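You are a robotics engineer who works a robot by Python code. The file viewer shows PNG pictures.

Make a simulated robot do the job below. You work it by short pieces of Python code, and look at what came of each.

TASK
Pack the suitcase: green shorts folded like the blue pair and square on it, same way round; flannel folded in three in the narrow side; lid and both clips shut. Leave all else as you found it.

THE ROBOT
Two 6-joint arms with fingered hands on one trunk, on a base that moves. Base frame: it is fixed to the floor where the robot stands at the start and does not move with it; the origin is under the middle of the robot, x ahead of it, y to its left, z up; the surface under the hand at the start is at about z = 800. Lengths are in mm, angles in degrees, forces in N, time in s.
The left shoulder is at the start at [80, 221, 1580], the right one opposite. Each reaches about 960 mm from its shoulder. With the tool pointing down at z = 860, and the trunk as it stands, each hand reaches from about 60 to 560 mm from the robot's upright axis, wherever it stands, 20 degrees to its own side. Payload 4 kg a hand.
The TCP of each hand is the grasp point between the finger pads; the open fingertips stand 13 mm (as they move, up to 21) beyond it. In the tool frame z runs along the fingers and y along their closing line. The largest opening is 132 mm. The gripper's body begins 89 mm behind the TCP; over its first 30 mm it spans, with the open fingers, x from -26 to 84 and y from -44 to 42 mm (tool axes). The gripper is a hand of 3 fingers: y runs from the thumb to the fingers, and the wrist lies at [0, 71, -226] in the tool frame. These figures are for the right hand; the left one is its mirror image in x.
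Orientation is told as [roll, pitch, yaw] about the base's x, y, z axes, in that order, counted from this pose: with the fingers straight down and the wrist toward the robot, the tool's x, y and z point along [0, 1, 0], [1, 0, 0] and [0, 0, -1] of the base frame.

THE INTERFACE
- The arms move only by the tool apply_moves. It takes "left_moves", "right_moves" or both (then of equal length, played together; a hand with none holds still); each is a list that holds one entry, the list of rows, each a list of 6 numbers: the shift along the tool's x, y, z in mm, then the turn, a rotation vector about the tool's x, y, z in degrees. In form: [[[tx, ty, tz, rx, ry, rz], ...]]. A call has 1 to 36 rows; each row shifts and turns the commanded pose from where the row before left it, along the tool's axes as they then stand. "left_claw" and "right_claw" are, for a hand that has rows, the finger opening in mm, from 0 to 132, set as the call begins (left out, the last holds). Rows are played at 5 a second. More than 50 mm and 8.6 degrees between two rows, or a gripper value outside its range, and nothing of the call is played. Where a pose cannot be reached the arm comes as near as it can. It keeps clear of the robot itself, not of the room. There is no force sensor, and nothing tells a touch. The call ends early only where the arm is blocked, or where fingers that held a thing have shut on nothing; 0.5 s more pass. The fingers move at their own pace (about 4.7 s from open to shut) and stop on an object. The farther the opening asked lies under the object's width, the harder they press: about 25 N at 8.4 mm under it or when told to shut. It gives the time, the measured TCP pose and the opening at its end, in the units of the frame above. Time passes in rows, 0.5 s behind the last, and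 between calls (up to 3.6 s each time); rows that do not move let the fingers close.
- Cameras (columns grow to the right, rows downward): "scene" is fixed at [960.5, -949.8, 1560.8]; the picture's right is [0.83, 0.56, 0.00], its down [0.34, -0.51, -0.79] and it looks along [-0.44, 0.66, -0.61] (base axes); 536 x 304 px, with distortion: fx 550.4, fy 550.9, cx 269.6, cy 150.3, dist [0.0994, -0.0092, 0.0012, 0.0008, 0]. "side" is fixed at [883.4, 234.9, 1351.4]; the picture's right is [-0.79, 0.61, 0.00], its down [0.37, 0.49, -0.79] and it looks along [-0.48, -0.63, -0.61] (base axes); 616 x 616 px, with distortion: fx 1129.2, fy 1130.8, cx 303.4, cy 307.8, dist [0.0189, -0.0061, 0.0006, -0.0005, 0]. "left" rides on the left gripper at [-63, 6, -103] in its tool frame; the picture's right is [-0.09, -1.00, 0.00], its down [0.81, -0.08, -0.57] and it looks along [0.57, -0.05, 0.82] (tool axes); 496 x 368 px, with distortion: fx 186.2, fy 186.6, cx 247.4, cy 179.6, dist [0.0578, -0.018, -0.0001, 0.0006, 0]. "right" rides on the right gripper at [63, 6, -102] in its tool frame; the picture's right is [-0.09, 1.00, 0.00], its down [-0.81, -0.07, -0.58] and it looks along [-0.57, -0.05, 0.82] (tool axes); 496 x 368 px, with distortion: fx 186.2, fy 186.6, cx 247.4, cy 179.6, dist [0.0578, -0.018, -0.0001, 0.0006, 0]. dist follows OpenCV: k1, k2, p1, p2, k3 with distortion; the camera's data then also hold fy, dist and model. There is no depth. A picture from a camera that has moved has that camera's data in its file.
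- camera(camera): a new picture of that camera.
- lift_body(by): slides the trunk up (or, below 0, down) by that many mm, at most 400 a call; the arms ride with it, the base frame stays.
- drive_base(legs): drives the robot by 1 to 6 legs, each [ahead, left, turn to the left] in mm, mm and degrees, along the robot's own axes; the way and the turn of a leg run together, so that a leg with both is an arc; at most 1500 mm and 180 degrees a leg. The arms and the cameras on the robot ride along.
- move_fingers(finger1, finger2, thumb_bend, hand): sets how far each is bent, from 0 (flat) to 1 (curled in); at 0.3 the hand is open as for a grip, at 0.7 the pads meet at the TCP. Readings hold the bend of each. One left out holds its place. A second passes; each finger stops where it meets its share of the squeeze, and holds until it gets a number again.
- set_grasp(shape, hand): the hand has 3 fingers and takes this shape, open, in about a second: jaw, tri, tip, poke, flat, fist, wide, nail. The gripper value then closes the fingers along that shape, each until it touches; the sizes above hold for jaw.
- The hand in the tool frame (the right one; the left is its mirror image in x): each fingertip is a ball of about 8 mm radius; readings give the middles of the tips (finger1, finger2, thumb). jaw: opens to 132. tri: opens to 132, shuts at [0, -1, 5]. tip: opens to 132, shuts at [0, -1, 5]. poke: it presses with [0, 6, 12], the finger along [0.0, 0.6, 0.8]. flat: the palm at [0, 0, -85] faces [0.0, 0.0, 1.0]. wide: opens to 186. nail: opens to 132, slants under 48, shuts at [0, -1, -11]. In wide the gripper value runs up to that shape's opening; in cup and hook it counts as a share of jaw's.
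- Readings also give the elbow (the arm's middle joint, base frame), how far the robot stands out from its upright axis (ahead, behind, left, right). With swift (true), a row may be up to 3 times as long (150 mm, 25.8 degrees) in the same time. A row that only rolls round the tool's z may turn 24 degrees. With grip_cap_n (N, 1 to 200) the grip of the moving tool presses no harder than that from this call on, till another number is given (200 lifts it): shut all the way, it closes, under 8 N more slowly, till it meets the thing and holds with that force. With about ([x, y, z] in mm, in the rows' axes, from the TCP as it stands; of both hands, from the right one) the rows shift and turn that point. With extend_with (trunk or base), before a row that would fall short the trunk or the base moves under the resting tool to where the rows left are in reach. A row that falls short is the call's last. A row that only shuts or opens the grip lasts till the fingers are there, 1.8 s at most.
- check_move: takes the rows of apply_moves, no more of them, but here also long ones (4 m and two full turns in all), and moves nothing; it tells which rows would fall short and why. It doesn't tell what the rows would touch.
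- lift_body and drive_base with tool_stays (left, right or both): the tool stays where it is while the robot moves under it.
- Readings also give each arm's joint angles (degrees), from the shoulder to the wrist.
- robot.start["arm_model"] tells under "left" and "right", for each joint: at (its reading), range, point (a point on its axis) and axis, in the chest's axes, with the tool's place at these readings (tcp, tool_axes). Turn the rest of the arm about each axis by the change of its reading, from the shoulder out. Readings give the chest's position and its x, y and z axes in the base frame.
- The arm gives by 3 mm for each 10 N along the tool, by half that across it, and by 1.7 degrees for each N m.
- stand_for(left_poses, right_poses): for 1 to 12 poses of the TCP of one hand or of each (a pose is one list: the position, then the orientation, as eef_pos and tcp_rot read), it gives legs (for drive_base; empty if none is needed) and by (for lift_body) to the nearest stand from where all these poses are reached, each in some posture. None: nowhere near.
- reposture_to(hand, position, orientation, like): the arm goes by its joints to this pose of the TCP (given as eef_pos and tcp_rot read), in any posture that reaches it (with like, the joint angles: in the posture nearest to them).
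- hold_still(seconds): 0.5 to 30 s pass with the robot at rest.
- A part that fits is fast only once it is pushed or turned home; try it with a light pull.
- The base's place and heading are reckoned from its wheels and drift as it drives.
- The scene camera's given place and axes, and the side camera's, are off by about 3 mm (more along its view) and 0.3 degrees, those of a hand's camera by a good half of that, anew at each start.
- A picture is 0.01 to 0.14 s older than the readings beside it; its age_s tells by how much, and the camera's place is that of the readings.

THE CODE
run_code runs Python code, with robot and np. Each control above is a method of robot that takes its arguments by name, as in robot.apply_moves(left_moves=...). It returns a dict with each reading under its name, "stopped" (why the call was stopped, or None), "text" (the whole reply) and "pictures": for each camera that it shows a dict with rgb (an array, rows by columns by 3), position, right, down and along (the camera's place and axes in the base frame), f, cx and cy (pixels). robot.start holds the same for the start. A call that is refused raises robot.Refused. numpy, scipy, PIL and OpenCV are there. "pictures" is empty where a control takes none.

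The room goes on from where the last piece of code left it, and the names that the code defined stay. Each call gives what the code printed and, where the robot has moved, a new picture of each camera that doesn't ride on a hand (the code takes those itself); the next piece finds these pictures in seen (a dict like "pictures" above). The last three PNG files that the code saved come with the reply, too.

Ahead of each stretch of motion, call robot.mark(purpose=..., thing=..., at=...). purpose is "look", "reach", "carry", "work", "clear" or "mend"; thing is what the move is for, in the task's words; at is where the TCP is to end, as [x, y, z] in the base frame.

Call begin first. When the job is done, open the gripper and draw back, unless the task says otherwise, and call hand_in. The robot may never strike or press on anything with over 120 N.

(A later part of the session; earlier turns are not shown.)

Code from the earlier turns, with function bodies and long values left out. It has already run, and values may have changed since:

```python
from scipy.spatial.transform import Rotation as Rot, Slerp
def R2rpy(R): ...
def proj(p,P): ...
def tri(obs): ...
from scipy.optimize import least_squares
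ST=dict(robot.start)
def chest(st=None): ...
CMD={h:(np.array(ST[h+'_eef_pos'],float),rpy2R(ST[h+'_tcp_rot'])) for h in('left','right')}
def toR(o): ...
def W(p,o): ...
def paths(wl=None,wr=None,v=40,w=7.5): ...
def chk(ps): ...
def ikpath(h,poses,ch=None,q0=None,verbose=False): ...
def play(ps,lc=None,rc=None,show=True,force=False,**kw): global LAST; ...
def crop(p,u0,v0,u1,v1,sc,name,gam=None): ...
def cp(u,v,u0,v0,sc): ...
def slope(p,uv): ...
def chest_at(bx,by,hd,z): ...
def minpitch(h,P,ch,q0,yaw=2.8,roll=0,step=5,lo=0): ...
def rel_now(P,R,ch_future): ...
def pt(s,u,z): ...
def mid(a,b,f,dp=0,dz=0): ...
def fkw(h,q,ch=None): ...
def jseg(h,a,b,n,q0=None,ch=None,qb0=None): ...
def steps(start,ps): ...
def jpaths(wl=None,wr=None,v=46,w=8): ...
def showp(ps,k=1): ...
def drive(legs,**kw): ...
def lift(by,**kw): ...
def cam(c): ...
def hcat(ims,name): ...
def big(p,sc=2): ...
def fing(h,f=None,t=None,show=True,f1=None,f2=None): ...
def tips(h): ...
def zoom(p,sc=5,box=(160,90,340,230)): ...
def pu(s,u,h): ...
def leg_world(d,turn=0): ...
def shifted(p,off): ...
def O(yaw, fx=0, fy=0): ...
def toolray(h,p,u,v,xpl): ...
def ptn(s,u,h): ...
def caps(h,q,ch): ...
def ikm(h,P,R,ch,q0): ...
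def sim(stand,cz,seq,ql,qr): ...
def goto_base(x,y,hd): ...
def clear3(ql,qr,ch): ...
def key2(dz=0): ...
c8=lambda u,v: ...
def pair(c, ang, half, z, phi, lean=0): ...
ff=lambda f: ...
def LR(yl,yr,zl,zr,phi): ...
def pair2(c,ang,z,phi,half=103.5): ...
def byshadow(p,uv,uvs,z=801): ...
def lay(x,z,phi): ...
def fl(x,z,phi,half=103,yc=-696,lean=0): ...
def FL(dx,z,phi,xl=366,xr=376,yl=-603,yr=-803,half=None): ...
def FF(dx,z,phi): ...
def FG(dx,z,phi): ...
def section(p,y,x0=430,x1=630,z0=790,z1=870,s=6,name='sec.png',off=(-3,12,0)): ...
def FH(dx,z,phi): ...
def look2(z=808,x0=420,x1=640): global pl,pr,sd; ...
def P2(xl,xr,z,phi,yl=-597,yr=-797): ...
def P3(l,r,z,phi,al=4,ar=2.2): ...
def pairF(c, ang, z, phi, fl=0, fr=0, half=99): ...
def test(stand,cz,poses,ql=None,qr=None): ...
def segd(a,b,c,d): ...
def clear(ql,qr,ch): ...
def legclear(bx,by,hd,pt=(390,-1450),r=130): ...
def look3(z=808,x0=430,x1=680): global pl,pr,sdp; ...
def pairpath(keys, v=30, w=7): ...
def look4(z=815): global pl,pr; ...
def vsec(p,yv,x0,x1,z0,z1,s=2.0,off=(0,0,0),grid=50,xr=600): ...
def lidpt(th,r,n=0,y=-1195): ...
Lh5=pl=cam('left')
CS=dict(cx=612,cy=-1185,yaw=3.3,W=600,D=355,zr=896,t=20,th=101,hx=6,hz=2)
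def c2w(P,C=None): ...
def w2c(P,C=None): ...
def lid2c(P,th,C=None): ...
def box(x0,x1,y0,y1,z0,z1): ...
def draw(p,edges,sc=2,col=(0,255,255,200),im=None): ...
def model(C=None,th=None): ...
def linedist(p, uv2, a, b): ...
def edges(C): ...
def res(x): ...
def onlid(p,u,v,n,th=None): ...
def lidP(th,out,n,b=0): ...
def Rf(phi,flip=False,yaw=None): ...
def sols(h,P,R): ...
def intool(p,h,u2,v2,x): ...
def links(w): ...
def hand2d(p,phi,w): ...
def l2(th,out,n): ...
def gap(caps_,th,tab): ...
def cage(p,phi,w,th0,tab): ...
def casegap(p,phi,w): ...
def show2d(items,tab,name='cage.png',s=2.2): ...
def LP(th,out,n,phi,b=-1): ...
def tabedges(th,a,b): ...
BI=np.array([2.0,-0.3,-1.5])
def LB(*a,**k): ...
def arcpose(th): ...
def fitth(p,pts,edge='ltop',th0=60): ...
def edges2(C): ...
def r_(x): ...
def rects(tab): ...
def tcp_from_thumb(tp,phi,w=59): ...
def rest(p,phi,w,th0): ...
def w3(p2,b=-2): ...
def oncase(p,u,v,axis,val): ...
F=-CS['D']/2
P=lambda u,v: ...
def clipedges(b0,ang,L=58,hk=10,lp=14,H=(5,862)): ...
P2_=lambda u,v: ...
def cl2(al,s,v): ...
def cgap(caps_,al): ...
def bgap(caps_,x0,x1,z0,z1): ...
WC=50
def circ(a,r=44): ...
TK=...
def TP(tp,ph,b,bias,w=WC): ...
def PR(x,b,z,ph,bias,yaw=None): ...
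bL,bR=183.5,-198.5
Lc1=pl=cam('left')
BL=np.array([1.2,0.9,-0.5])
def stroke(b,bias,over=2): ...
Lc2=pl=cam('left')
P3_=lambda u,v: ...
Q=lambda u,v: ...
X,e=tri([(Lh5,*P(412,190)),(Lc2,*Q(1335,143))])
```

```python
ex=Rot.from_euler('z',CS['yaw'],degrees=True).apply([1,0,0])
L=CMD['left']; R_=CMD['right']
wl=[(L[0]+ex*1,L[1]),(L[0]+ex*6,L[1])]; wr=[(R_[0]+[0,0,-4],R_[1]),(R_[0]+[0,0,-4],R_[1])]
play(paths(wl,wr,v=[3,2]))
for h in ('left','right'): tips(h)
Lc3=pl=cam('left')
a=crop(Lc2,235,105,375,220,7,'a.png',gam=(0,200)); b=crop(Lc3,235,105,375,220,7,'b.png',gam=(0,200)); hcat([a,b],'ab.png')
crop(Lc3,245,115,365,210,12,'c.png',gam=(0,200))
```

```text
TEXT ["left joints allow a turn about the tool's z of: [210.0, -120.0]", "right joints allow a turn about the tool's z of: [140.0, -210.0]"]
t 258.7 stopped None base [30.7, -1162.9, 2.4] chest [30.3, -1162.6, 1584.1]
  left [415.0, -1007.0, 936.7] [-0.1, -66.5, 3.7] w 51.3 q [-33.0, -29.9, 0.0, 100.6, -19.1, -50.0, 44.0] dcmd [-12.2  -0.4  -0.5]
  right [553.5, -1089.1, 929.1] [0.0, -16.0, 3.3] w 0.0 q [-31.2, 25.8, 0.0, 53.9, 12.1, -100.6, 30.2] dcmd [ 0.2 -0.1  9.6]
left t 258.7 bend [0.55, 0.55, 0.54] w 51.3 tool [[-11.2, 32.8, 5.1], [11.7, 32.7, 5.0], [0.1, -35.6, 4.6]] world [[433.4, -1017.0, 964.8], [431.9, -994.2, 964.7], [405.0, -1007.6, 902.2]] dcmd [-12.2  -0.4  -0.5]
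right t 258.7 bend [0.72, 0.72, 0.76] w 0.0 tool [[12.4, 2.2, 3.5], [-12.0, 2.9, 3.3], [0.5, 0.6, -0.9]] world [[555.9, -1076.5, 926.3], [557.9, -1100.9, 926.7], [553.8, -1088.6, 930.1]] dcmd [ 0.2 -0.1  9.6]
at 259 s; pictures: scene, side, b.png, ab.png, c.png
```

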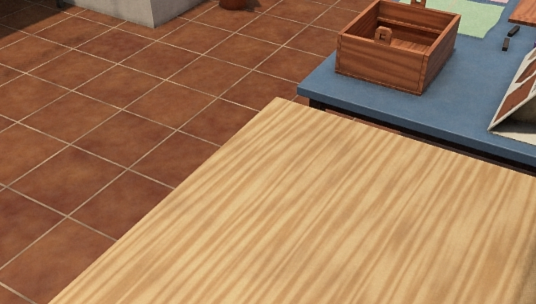

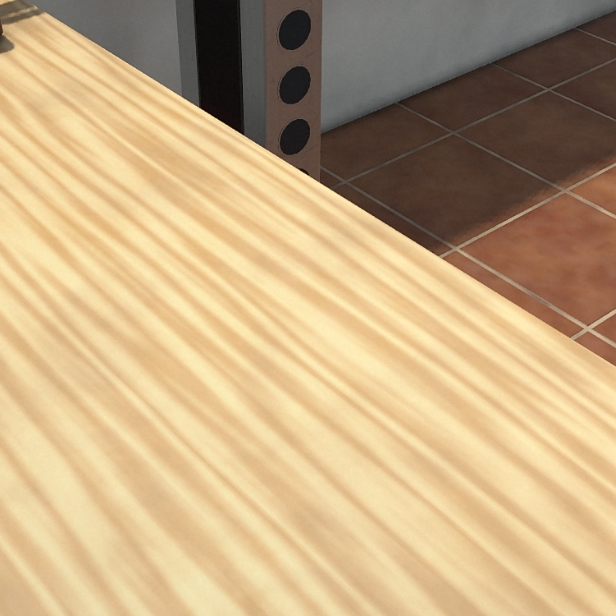

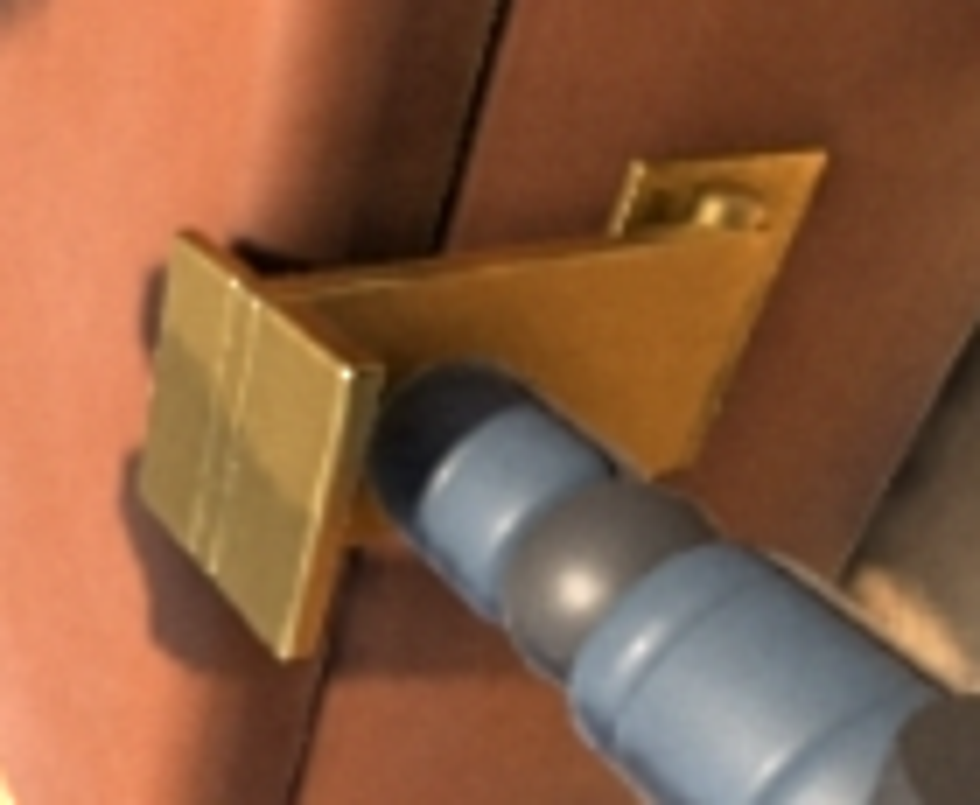

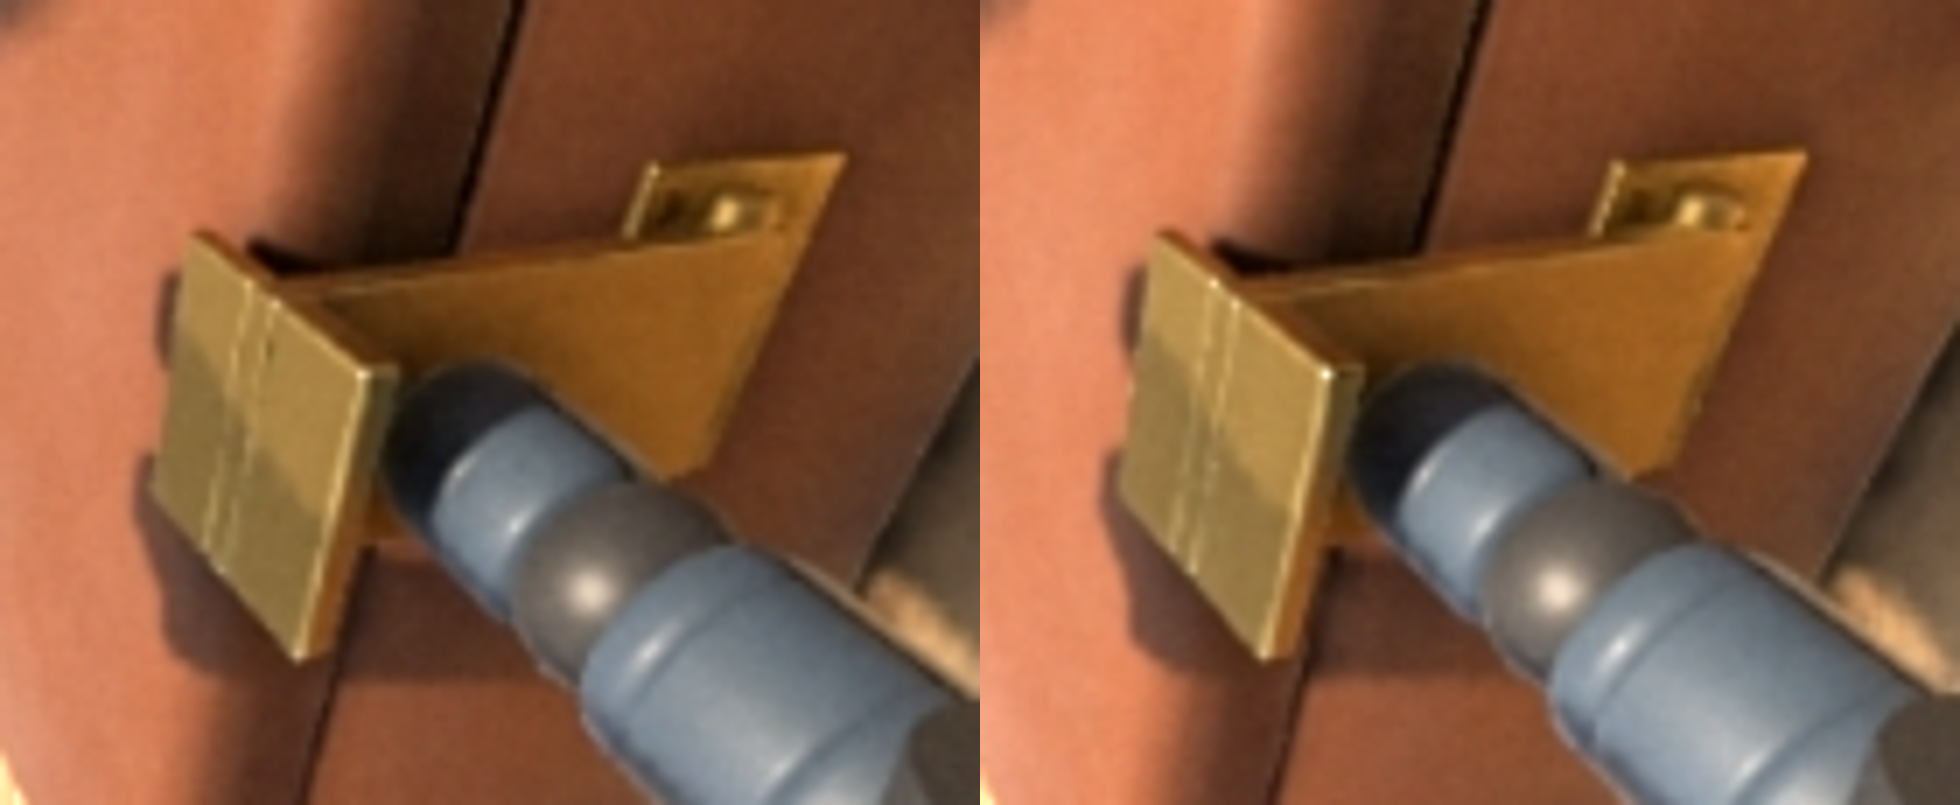

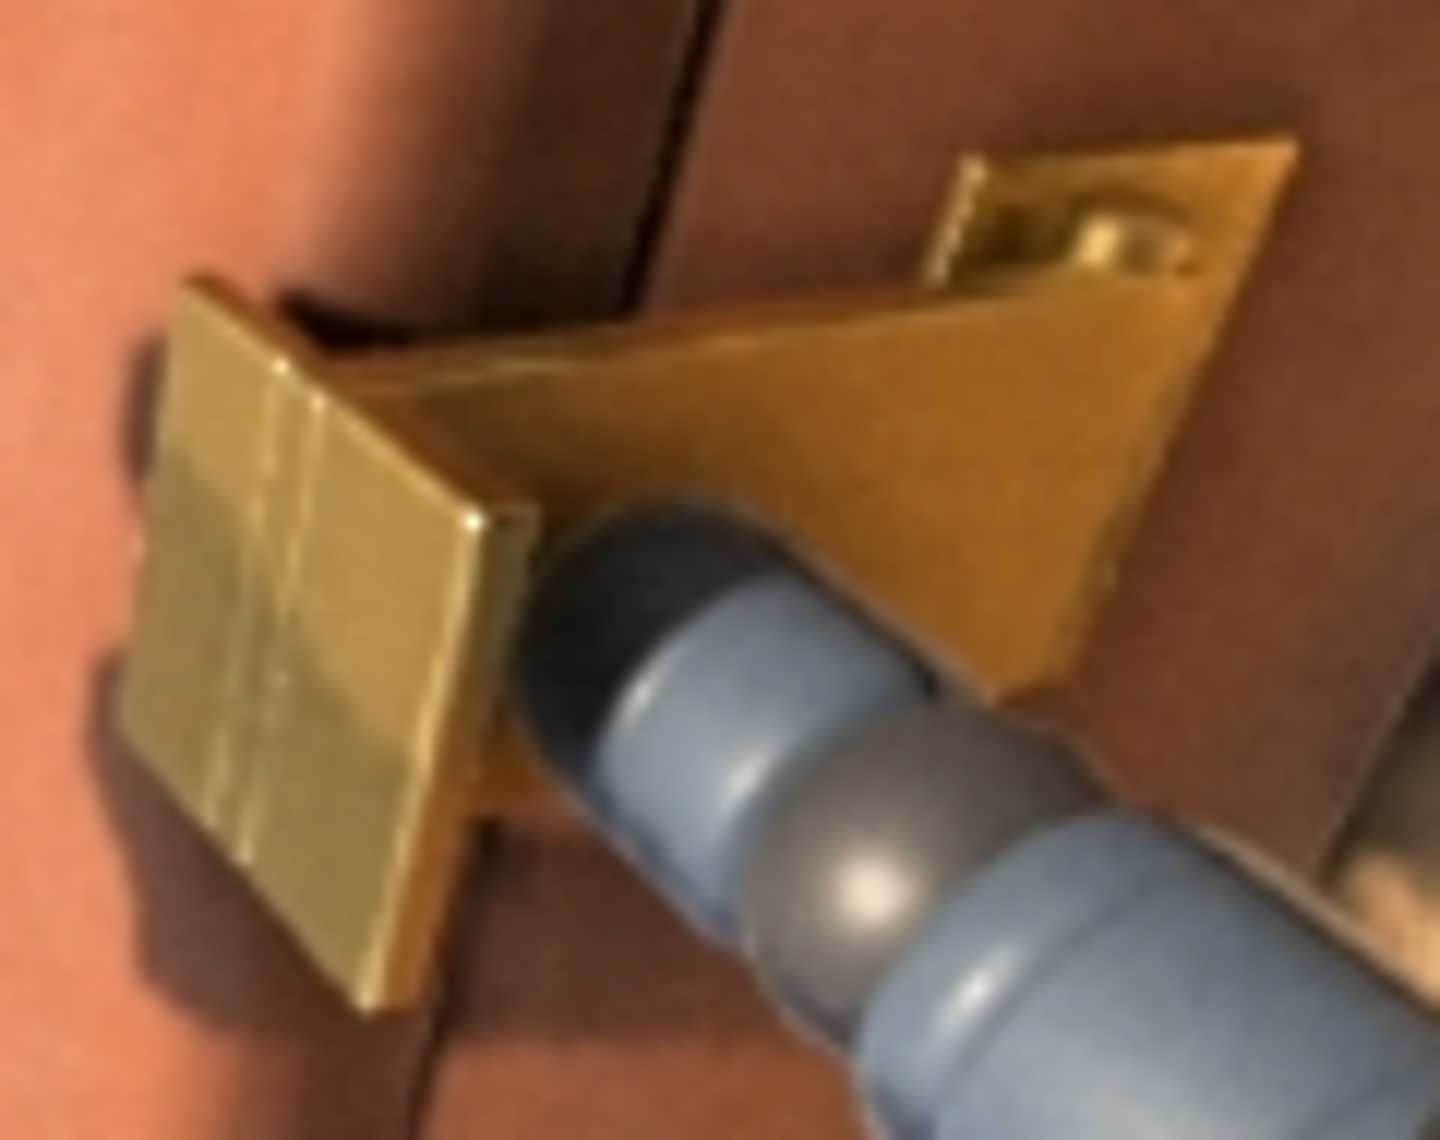

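```python
C1=lambda u,v:cp(u,v,185,95,10)
obs=[(Lh5,0,None,dict(mtr=P(226,182),mtl=P(236,548),mbr=P(412,190),hR=P(625,338),hL=P(604,640),lR=P(785,328),lL=P(757,603),bR=P(315,213),bL=P(322,541))),
     (Lc1,0,0,dict(mtr=C1(138,132),mbr=C1(450,133),hR=C1(484,538),lR=C1(872,468),hL=C1(476,940),p1=C1(660,503),p2=C1(712,493),bR=C1(265,180),bL=C1(270,585))),
     (Lc2,1,1,dict(mtr=Q(1003,165),mbr=Q(1333,145),hR=Q(215,282),lR=Q(503,520),lL=Q(392,1005),hL=Q(140,715),p1=Q(308,367),p2=Q(352,402),bR=Q(1150,220))),
     (Lc3,1,2,dict(mtr=Q(975,160),mbr=Q(1298,142),hR=Q(186,282),lR=Q(474,518),lL=Q(368,1005),hL=Q(115,712),p1=Q(280,365),p2=Q(318,400),bR=Q(1122,217)))]
nm=['xm','b0','zt','zb','wm','wb','wp','ho','hz','L','hk','lp','v1','v2','a0','a1']
x0=[F-4,183.5,875,848,20,18.5,15,4,863,60,13,-14,2,-2,-10,88]+[0]*9
def pts(x,state):
    d=dict(zip(nm,x)); a=np.radians(d['a1'] if state else d['a0']); H=np.array([d['xm']-d['ho'],d['hz']]); u=np.array([-np.cos(a),np.sin(a)]); v=np.array([np.sin(a),np.cos(a)])
    T=lambda vv,s:(lambda q:[q[0],d['b0']+s*d['wp'],q[1]])(H+u*d['L']+v*vv)
    return dict(mtr=[d['xm'],d['b0']-d['wm'],d['zt']],mtl=[d['xm'],d['b0']+d['wm'],d['zt']],mbr=[d['xm'],d['b0']-d['wm'],d['zb']],hR=T(d['hk'],-1),hL=T(d['hk'],1),lR=T(d['lp'],-1),lL=T(d['lp'],1),p1=T(d['v1'],-1),p2=T(d['v2'],-1),bR=[H[0],d['b0']-d['wb'],H[1]],bL=[H[0],d['b0']+d['wb'],H[1]])
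def rs(x):
    r=[]
    for p,st,k,o in obs:
        M=pts(x,st); q=p if k is None else shifted(p,np.array(x[16+3*k:19+3*k]))
        for n,uv in o.items(): r+=list((proj(q,c2w(M[n]))[0]-uv)/(0.8 if n[0]=='b' else 0.35))
    return np.r_[r,np.array(x[16:])/np.array([1]*3+[2]*6),(x[12]+x[13])/3]
s=least_squares(rs,x0); cov=np.linalg.inv(s.jac.T@s.jac)
print({n:(round(v,1),round(np.sqrt(cov[i,i]),1)) for i,(n,v) in enumerate(zip(nm,map(float,s.x)))}); print(s.x[16:].round(1), np.abs(s.fun).max().round(1), np.sqrt((s.fun**2).mean()).round(2))
CLIP=dict(zip(nm,s.x))
```

```text
{'xm': (-182.0, np.float64(1.7)), 'b0': (182.6, np.float64(0.4)), 'zt': (876.3, np.float64(0.9)), 'zb': (849.9, np.float64(1.2)), 'wm': (20.1, np.float64(0.3)), 'wb': (17.9, np.float64(0.3)), 'wp': (14.7, np.float64(0.2)), 'ho': (3.8, np.float64(0.5)), 'hz': (867.0, np.float64(1.0)), 'L': (58.5, np.float64(0.6)), 'hk': (12.0, np.float64(0.5)), 'lp': (-16.8, np.float64(0.5)), 'v1': (0.5, np.float64(0.5)), 'v2': (-3.5, np.float64(0.5)), 'a0': (-11.1, np.float64(0.6)), 'a1': (87.7, np.float64(0.4))}
[-0.2 -0.9  0.   1.  -1.1  1.  -0.8 -1.6  0.8] 2.8 0.91
at 259 s; pictures: none, as the robot has not moved
```

```python
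L=CMD['left']; R_=CMD['right']
wl=[(L[0]+ex*1.5,L[1]),(L[0]+ex*7,L[1])]; wr=[(R_[0]+[0,0,-3],R_[1]),(R_[0]+[0,0,-3],R_[1])]
play(paths(wl,wr,v=[3,2.5]))
for h in ('left','right'): tips(h)
Lc4=pl=cam('left')
a=crop(Lc3,235,105,375,220,7,'a.png',gam=(0,200)); b=crop(Lc4,235,105,375,220,7,'b.png',gam=(0,200)); hcat([a,b],'ab.png')
```

```text
TEXT ["left joints allow a turn about the tool's z of: [200.0, -130.0]", "right joints allow a turn about the tool's z of: [140.0, -210.0]"]
t 260.1 stopped None base [30.7, -1162.9, 2.4] chest [29.7, -1162.7, 1584.1]
  left [419.5, -1005.7, 935.9] [0.6, -66.2, 3.2] w 49.8 q [-31.7, -29.2, 0.0, 100.2, -18.4, -50.3, 42.3] dcmd [-14.7   0.5  -1.3]
  right [555.3, -1088.2, 928.7] [0.1, -16.4, 3.2] w 0.0 q [-31.2, 26.0, 0.0, 53.5, 12.0, -100.0, 30.3] dcmd [ 2.   0.8 12.2]
left t 260.1 bend [0.55, 0.55, 0.55] w 49.8 tool [[-11.2, 32.8, 5.1], [11.7, 32.7, 5.0], [-0.4, -33.5, 3.9]] world [[438.1, -1015.8, 963.8], [436.5, -993.0, 963.9], [409.6, -1006.6, 903.7]] dcmd [-14.7   0.5  -1.3]
right t 260.1 bend [0.72, 0.72, 0.78] w 0.0 tool [[11.5, 4.3, 2.9], [-11.7, 4.6, 3.4], [-0.2, 2.5, -2.0]] world [[559.6, -1076.4, 927.2], [561.3, -1099.6, 926.7], [557.1, -1088.3, 931.3]] dcmd [ 2.   0.8 12.2]
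at 260 s; pictures: scene, side, a.png, b.png, ab.png
```

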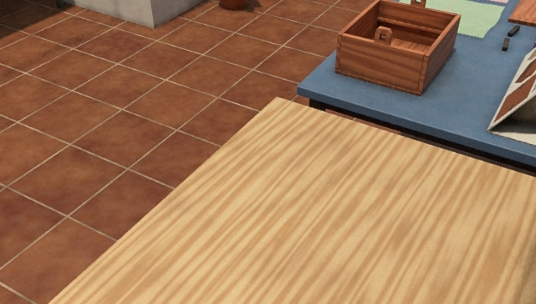

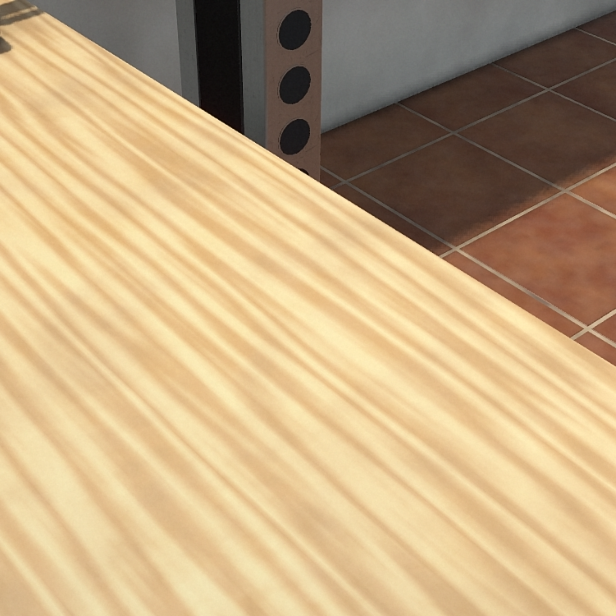

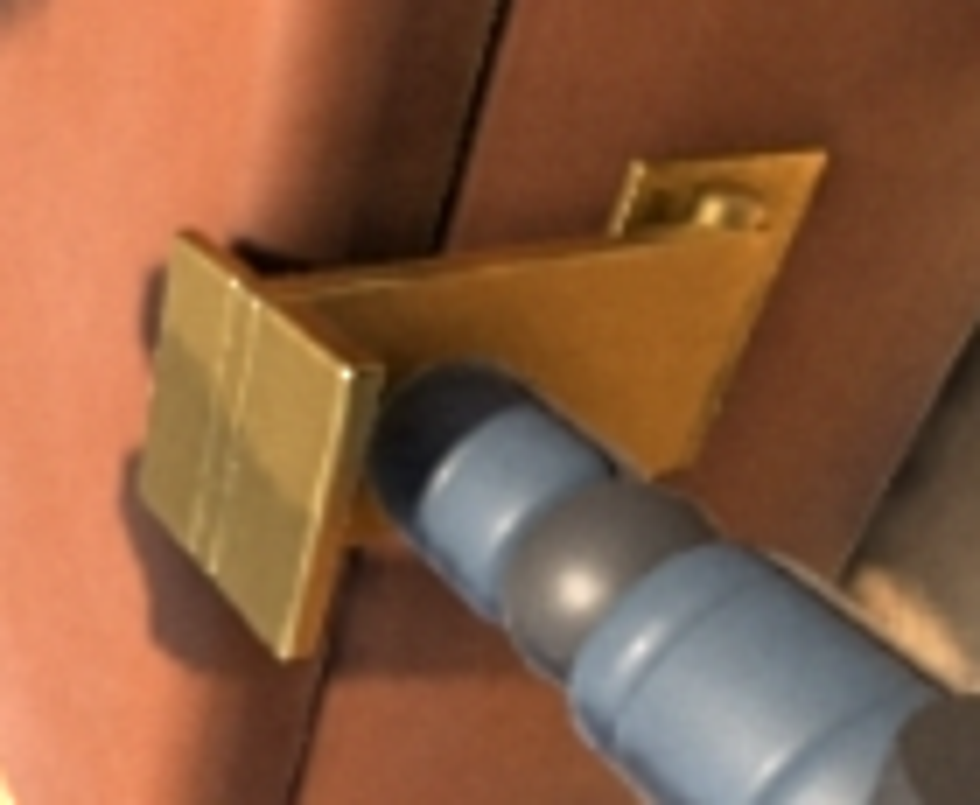

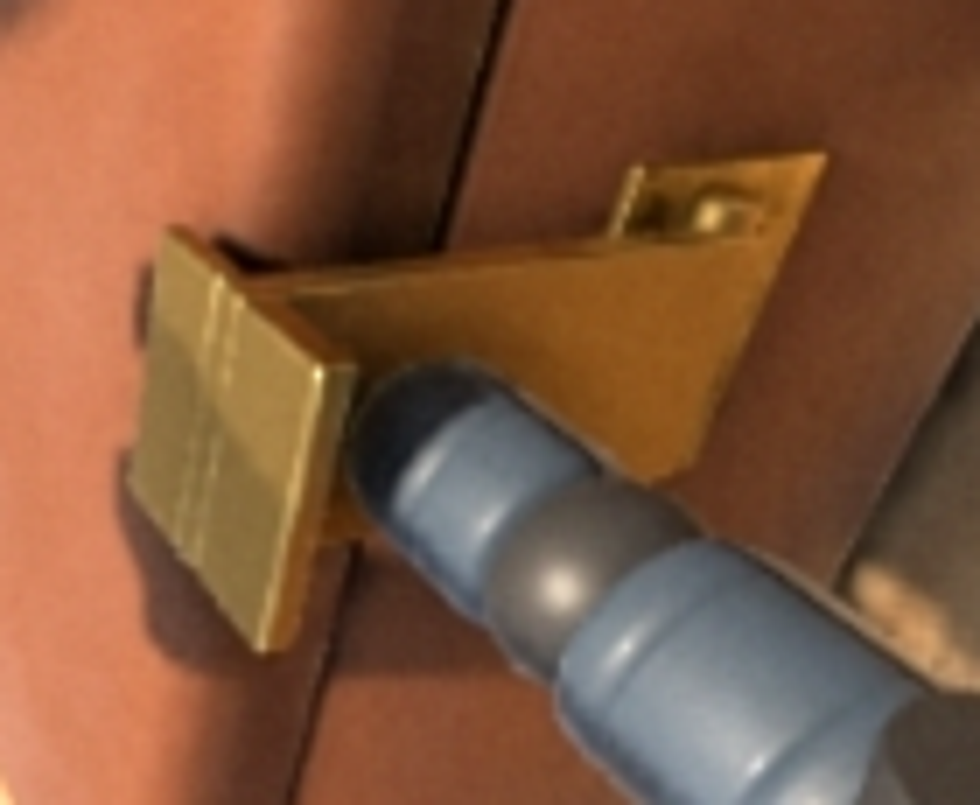

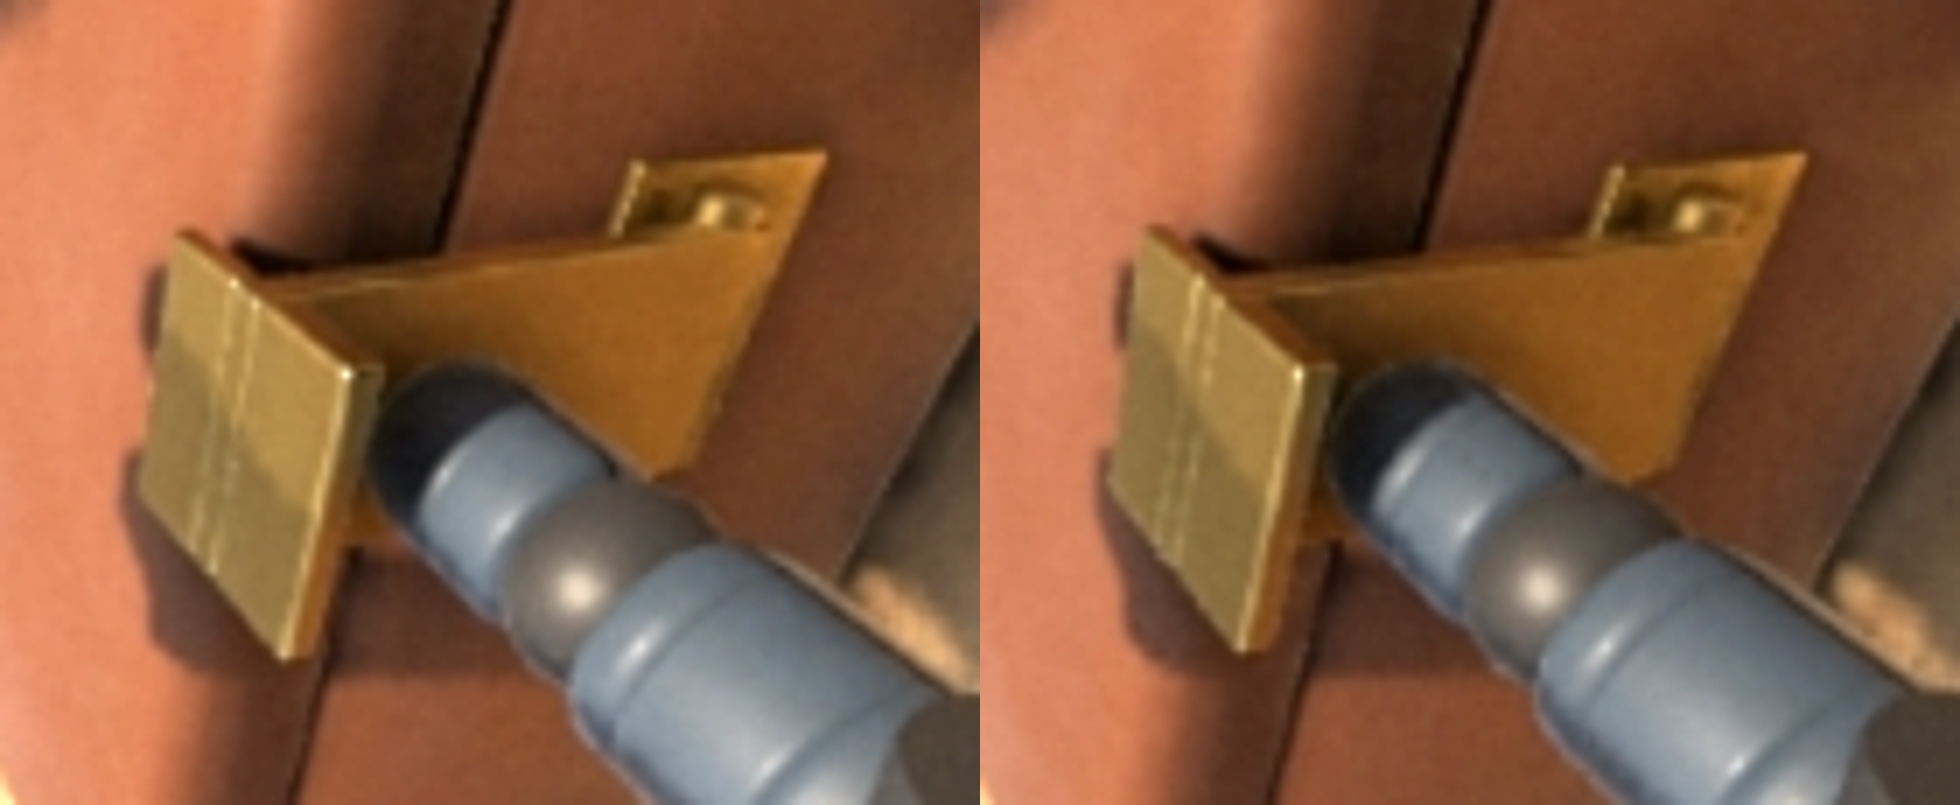

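```python
Q7=lambda u,v:cp(u,v,235,105,7)
def fitang(p,o,par=None,a0=88):
    par=par or CLIP
    def r(y):
        x=[par[n] for n in nm]; x[15]=y[0]; M=pts(x,1); q=shifted(p,y[1:4])
        return np.r_[np.concatenate([(proj(q,c2w(M[n]))[0]-uv)/0.35 for n,uv in o.items()]),y[1:4]/6]
    s=least_squares(r,[a0,0,0,0]); return s.x.round(1),np.sqrt((s.fun**2).mean()).round(2)
print('before',fitang(Lc3,dict(mtr=Q7(638,163),mbr=Q7(827,152),hR=Q7(180,234),lR=Q7(346,373),lL=Q7(286,657),hL=Q7(140,487),p1=Q7(234,283),p2=Q7(255,304))))
print('after',fitang(Lc4,dict(mtr=Q7(639,168),mbr=Q7(827,153),hR=Q7(166,230),lR=Q7(318,371),lL=Q7(263,651),hL=Q7(130,480),p1=Q7(216,278),p2=Q7(236,299))))
```

```text
before (array([87.8, -0.8, -1.8,  1. ]), np.float64(1.04))
after (array([90.5, -3.5, -3.1,  0.5]), np.float64(0.87))
at 260 s; pictures: none, as the robot has not moved
```

```python
robot.mark(purpose='clear',thing='left clip',at=(np.array(ST['left_eef_pos'])-ex*24).round().tolist())
L=CMD['left']; R_=CMD['right']
wl=[(L[0]-ex*15,L[1]),(L[0]-ex*39,L[1])]; wr=[(R_[0]+[0,0,6],R_[1]),(R_[0]+[0,0,24],R_[1])]
play(paths(wl,wr,v=[8,12]))
Lc5=pl=cam('left')
crop(Lc5,235,105,375,220,7,'a.png',gam=(0,200)); big(pl,3).save('l.png')
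```

```text
TEXT ["left joints allow a turn about the tool's z of: [220.0, -120.0]", "right joints allow a turn about the tool's z of: [140.0, -210.0]"]
t 262.2 stopped None base [30.7, -1162.9, 2.3] chest [35.1, -1161.4, 1584.1]
  left [393.1, -1008.5, 937.7] [-0.4, -68.2, 4.0] w 50.0 q [-40.3, -32.8, 0.0, 101.3, -24.4, -49.2, 54.5] dcmd [-2.2  0.   0.5]
  right [552.4, -1089.2, 941.5] [-0.2, -15.2, 3.4] w 0.0 q [-31.3, 24.7, 0.0, 58.0, 12.5, -104.2, 31.0] dcmd [-0.9 -0.2  1. ]
at 262 s; pictures: scene, side, a.png, l.png
```

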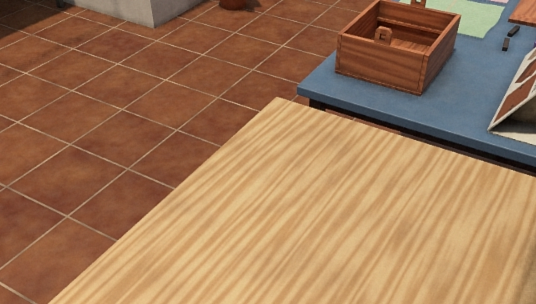

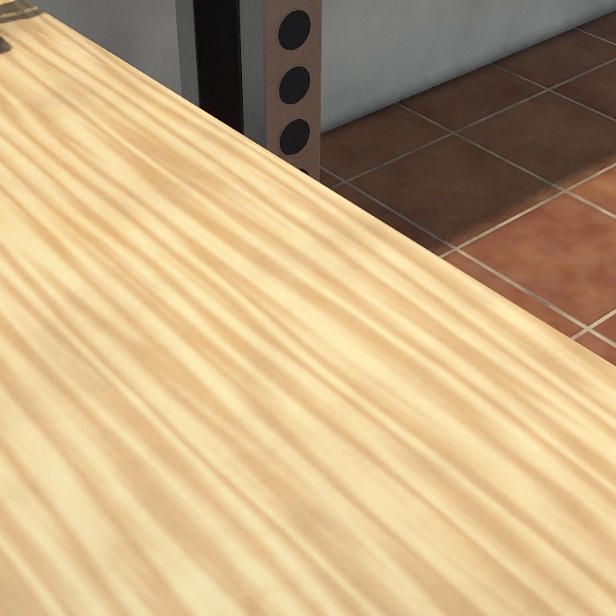

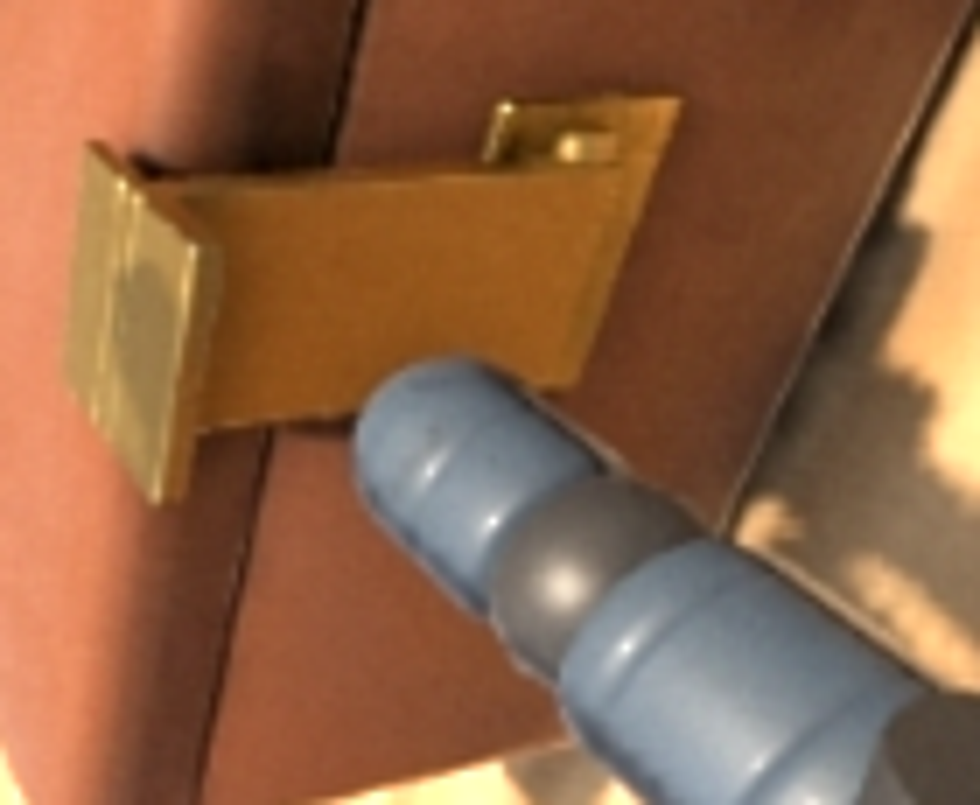

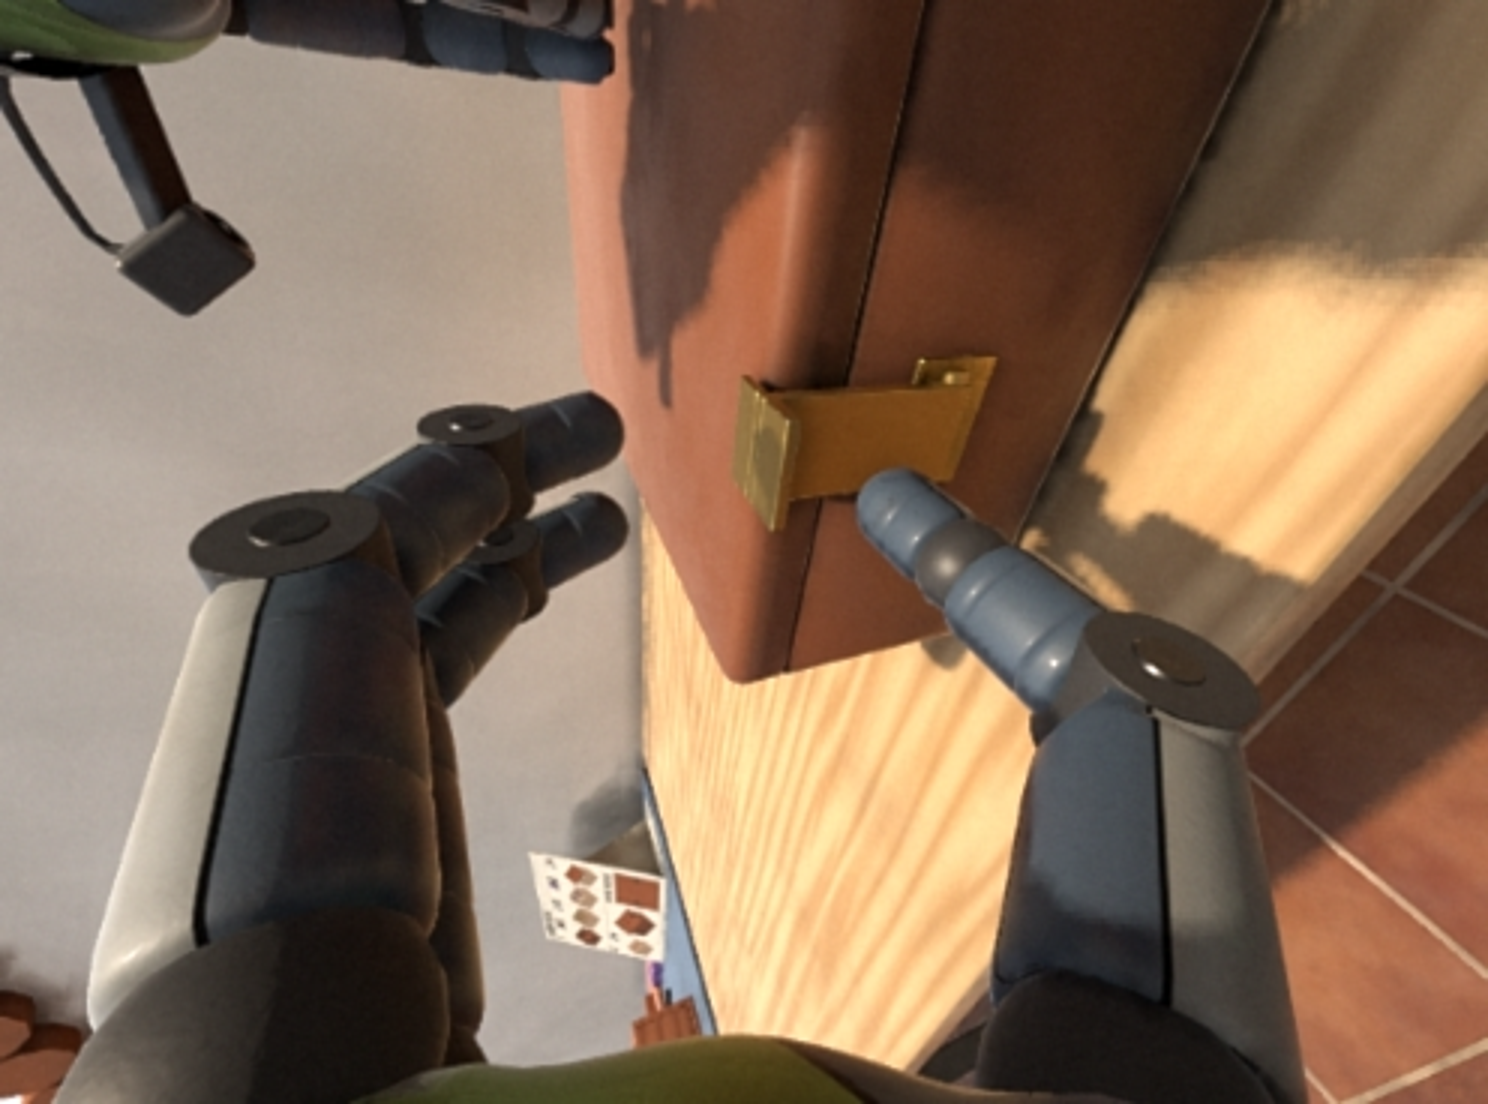

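```python
import inspect
print(TK); print(bL,bR,CS,F,WC,BI,BL,ex)
print(CMD)
print({k:v for k,v in ST.items() if k not in('text','pictures')})
try:
    print(fitang(Lc5,dict(mtr=Q7(503,105),mbr=Q7(684,98),hR=Q7(93,145),lR=Q7(193,246),lL=Q7(158,502),hL=Q7(66,378),p1=Q7(122,185),p2=Q7(136,198))))
except Exception as e: print(e)
```

```text
[(array([-261.50858307,  824.        ]), 68), (array([-235.50858307,  824.        ]), 68), (array([-224.50858307,  827.        ]), 68), (array([-225.15904038,  844.7680967 ]), 68), (array([-227.50858307,  862.        ]), 68), (array([-223.85505839,  877.04888631]), 68), (array([-216.21453857,  890.28265483]), 68), (array([-207.74594627,  898.04268995]), 68), (array([-200.40499537,  902.19600014]), 68), (array([-192.40642946,  904.87228285]), 68)]
183.5 -198.5 {'cx': np.float64(612.8381949679202), 'cy': np.float64(-1180.2177553457068), 'yaw': np.float64(3.407416047681095), 'W': np.float64(591.7648883207665), 'D': np.float64(355.0171661462726), 'zr': np.float64(896.1668515803894), 't': np.float64(20.23074223465373), 'th': np.float64(102.26699713212341), 'hx': np.float64(6.001072758268417), 'hz': 2} -177.5085830731363 50 [ 2.  -0.3 -1.5] [ 1.2  0.9 -0.5] [0.99823214 0.05943558 0.        ]
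{'left': (array([  395.28498745, -1008.51752872,   937.19359297]), array([[-5.94355797e-02,  3.73944343e-01,  9.25544726e-01],
       [ 9.98232143e-01,  2.22649600e-02,  5.51077099e-02],
       [ 6.93889390e-18,  9.27183855e-01, -3.74606593e-01]])), 'right': (array([  553.29081487, -1089.0140942 ,   940.5       ]), array([[-0.05943558,  0.96421821,  0.25836149],
       [ 0.99823214,  0.05741036,  0.01538306],
       [ 0.        ,  0.25881905, -0.96592583]]))}
{'stopped': None, 't': 262.2, 'left_eef_pos': [393.1, -1008.5, 937.7], 'left_tcp_rot': [-0.4, -68.2, 4.0], 'left_gripper_width': 50.0, 'left_shape': 'jaw', 'left_bend': [0.55, 0.55, 0.55], 'left_fingertips': [[-11.2, 32.8, 5.1], [11.7, 32.7, 5.0], [0.0, -33.4, 3.8]], 'left_joint angles': [-40.3, -32.8, 0.0, 101.3, -24.4, -49.2, 54.5], 'left_elbow': [-31.0, -834.0, 1248.0], 'right_eef_pos': [552.4, -1089.2, 941.5], 'right_tcp_rot': [-0.2, -15.2, 3.4], 'right_gripper_width': 0.0, 'right_shape': 'jaw', 'right_bend': [0.71, 0.71, 0.76], 'right_fingertips': [[12.2, 3.8, 5.3], [-12.2, 4.2, 5.3], [-0.2, -3.7, 0.9]], 'right_joint angles': [-31.3, 24.7, 0.0, 58.0, 12.5, -104.2, 31.0], 'right_elbow': [281.0, -1274.0, 1259.0], 'trunk travel left (down, up)': [-837.0, 3.0], 'robot x, y, heading': [30.7, -1162.9, 2.3], 'stands out': [600.0, 290.0, 410.0, 320.0], 'chest position': [35.1, -1161.4, 1584.1], 'chest axes': [[0.9992, 0.041, -0.0013], [-0.041, 0.9992, -0.0009], [0.0013, 0.001, 1.0]], 'arm_model': {'left': {'at': [-21.09, 40.92, 0.0, 34.06, 14.43, -112.3, 22.06], 'range': [[-107.0, 107.0], [-66.0, 124.0], [0.0, 0.0], [2.0, 147.0], [-164.0, 164.0], [-115.0, 115.0], [-172.0, 172.0]], 'point': [[75.3, 222.7, 103.7], [75.6, 222.6, 0.1], [144.6, 196.0, -84.7], [332.2, 123.6, -257.6], [421.8, 89.1, -322.3], [631.6, 8.2, -381.9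], [586.8, 8.1, -435.8]], 'axis': [[-0.0028, 0.0011, 1.0], [-0.3598, -0.933, 0.0001], [0.0, 0.0, 0.0], [-0.3598, -0.933, 0.0001], [-0.9018, 0.3478, 0.2564], [-0.2888, -0.9266, 0.241], [0.6395, 0.0006, 0.7688]], 'slides': [False, False, False, False, False, False, False], 'tcp': [561.8, 8.0, -607.9], 'tool_axes': [[0.0001, 1.0, -0.0009], [1.0, -0.0001, 0.0043], [0.0043, -0.0009, -1.0]]}, 'right': {'at': [28.69, 13.59, 0.0, 66.18, -19.81, -114.74, -31.29], 'range': [[-107.0, 107.0], [-66.0, 124.0], [0.0, 0.0], [2.0, 147.0], [-164.0, 164.0], [-115.0, 115.0], [-172.0, 172.0]], 'point': [[75.3, -218.9, 104.2], [75.6, -219.0, 0.6], [99.1, -231.8, -108.7], [186.2, -279.4, -354.6], [274.9, -328.0, -411.1], [475.8, -437.9, -451.7], [431.0, -437.9, -505.5]], 'axis': [[0.0028, -0.0011, -1.0], [-0.4801, -0.8772, -0.0003], [0.0, 0.0, 0.0], [-0.4801, -0.8772, -0.0003], [0.8637, -0.4727, -0.1747], [-0.3998, -0.8538, 0.3334], [-0.6401, -0.0003, -0.7683]], 'slides': [False, False, False, False, False, False, False], 'tcp': [405.9, -438.1, -677.6], 'tool_axes': [[0.0009, 1.0, -0.0012], [1.0, -0.0009, 0.0036], [0.0036, -0.0012, -1.0]]}}, 'right hand out of reach, approached as far as the arm can': 'row 1 (row 1: joint 5 at its end (1 is at the shoulder); short by 11.0 mm and 0.0 degrees)', "right joints allow a turn about the tool's z of": [140.0, -210.0], "left joints allow a turn about the tool's z of": [220.0, -120.0], 'stopped in row 4 (right hand)': 'the held thing left the tool; the commanded pose is now the measured one'}
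(array([90.6, -3.9, -3.4,  1.1]), np.float64(1.12))
at 262 s; pictures: none, as the robot has not moved
```

```python
from scipy.interpolate import PchipInterpolator, CubicSpline
def cpose(h,bias):
    p,R=CMD[h]; c=w2c(p-bias)[0]; return [c[0],c[1],c[2],-R2rpy(R)[1]]
def tpc(tp,ph,b):
    c=w2c(TP(tp,ph,b,np.zeros(3))[0])[0]; return [c[0],c[1],c[2],ph]
l0=cpose('left',BL); r0=cpose('right',BI)
print(np.round(l0,1),np.round(r0,1))
A1=tpc(TK[0][0]+[-22,4],66,bR); A2=tpc(TK[0][0],68,bR); A3=tpc(TK[0][0]+[6,0],68,bR)
print(np.round([A1,A2,A3],1))
tR=[0,4,8,11,14,17,19]
KR=np.array([r0,[-120,10,972,28],[-245,-125,958,48],[-308,-188,900,61],A1,A2,A3])
tL=[0,4,8,12,15,17,19]
KL=np.array([l0,[-228,176,975,60],[-175,105,992,44],[-88,-40,975,24],[-58,-100,948,15.5],[-56,-105,934,15],[-56,-105,928,15]])
def spl(t,K,bias):
    S=PchipInterpolator(t,K,axis=0)
    return [PR(*S(i),bias) for i in range(1,t[-1]+1)]
psT={'left':spl(tL,KL,BL),'right':spl(tR,KR,BI)}
ql,el=ikpath('left',psT['left']); qr,er=ikpath('right',psT['right'])
for i in range(len(ql)):
    pl=CMD['left'] if i==0 else psT['left'][i-1]; pr=CMD['right'] if i==0 else psT['right'][i-1]
    print(i,np.round(w2c(psT['left'][i][0])[0]),np.round(w2c(psT['right'][i][0])[0]),round(np.linalg.norm(psT['left'][i][0]-pl[0])),round(np.linalg.norm(psT['right'][i][0]-pr[0])),el[i].round(1),er[i].round(1),clear(ql[i],qr[i],chest()),np.round(ql[i]),np.round(qr[i]))
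```

```text
[-208.2  183.5  937.7   68. ] [-56.  95. 942.  15.]
[[-274.2 -198.5  860.5   66. ]
 [-253.3 -198.5  856.8   68. ]
 [-247.3 -198.5  856.8   68. ]]
0 [-218.  184.  949.] [-65.  78. 952.] 16 23 0.0 0.0 (101, 'f2', 't') [-41. -34.   0. 105. -22. -53.  53.] [ -30.   20.    0.   67.   11. -106.   31.]
1 [-224.  182.  959.] [-80.  58. 962.] 12 27 0.0 0.0 (100, 'f2', 'cam') [-42. -35.   0. 108. -20. -56.  52.] [ -30.   14.    0.   77.   10. -108.   30.]
2 [-226.  180.  968.] [-98.  35. 968.] 9 30 0.0 0.0 (89, 'f', 'cam') [-42. -35.   0. 111. -18. -60.  49.] [ -29.    7.    0.   87.    8. -108.   30.]
3 [-227.  177.  974.] [-118.   10.  970.] 8 32 0.0 0.0 (80, 'f', 'cam') [-41. -35.   0. 113. -15. -64.  46.] [ -29.    1.    0.   95.    6. -106.   28.]
4 [-222.  168.  980.] [-145.  -21.  969.] 12 41 0.0 0.0 (67, 'cam', 'cam') [-39. -33.   0. 115. -12. -70.  43.] [ -27.   -8.    0.  102.    4. -101.   27.]
5 [-208.  152.  986.] [-179.  -58.  967.] 22 50 0.0 0.0 (33, 'cam', 'cam') [-38. -29.   0. 115.  -8. -77.  40.] [-25. -17.   0. 109.   1. -94.  24.]
6 [-191.  130.  990.] [-213.  -95.  962.] 28 51 0.0 0.0 (34, 'cam', 'cam') [-37. -23.   0. 114.  -5. -85.  39.] [-22. -27.   0. 114.  -1. -84.  21.]
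7 [-174.  106.  991.] [-243. -125.  956.] 30 43 0.0 0.0 (74, 'cam', 'cam') [-37. -17.   0. 111.  -3. -91.  38.] [-18. -35.   0. 115.  -2. -73.  18.]
8 [-153.   75.  990.] [-270. -152.  942.] 37 41 0.0 0.0 (123, 'cam', 'cam') [-37.  -9.   0. 106.   1. -97.  38.] [-11. -41.   0. 113.  -2. -59.  11.]
9 [-129.   34.  986.] [-295. -175.  919.] 48 41 0.0 0.0 (163, 'cam', 'f') [ -37.    0.    0.   96.    4. -102.   39.] [  6. -44.   0. 107.   3. -46.  -9.]
10 [-105.   -7.  980.] [-306. -188.  898.] 48 27 0.0 0.0 (189, 'cam', 'f') [ -38.   10.    0.   85.    8. -104.   40.] [ 29. -43.   0. 101.  16. -41. -41.]
11 [-87. -39. 974.] [-299. -194.  882.] 38 19 0.0 0.0 (194, 't', 'f2') [ -38.   18.    0.   74.   10. -104.   41.] [ 35. -40.   0.  95.  22. -38. -52.]
12 [-73. -65. 967.] [-285. -198.  867.] 30 21 0.0 0.0 (186, 't', 'f2') [ -38.   25.    0.   62.   13. -102.   41.] [ 32. -37.   0.  90.  24. -34. -51.]
13 [-62. -87. 957.] [-272. -199.  859.] 27 15 0.0 0.0 (175, 't', 'f2') [-39.  33.   0.  47.  14. -98.  39.] [ 29. -35.   0.  87.  25. -31. -48.]
14 [-57. -99. 947.] [-264. -199.  857.] 16 9 0.0 0.0 (165, 't', 'f2') [-39.  39.   0.  35.  15. -93.  38.] [ 26. -34.   0.  86.  25. -30. -46.]
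15 [ -55. -103.  940.] [-257. -199.  856.] 9 7 0.0 0.0 (156, 't', 'f2') [-39.  42.   0.  27.  16. -89.  37.] [ 24. -33.   0.  84.  25. -28. -45.]
16 [ -55. -104.  933.] [-251. -199.  855.] 6 5 0.0 0.0 (150, 't', 'f2') [-39.  46.   0.  19.  16. -84.  36.] [ 23. -32.   0.  84.  24. -28. -43.]
17 [ -55. -104.  930.] [-248. -199.  855.] 4 4 0.9 0.0 (145, 't', 'f2') [-39.  49.   0.  12.  16. -81.  35.] [ 22. -32.   0.  84.  23. -28. -41.]
18 [ -55. -104.  927.] [-245. -199.  855.] 2 2 1.9 0.0 (143, 't', 'f2') [-39.  49.   0.  12.  16. -81.  35.] [ 21. -32.   0.  84.  22. -28. -40.]
at 262 s; pictures: none, as the robot has not moved
```

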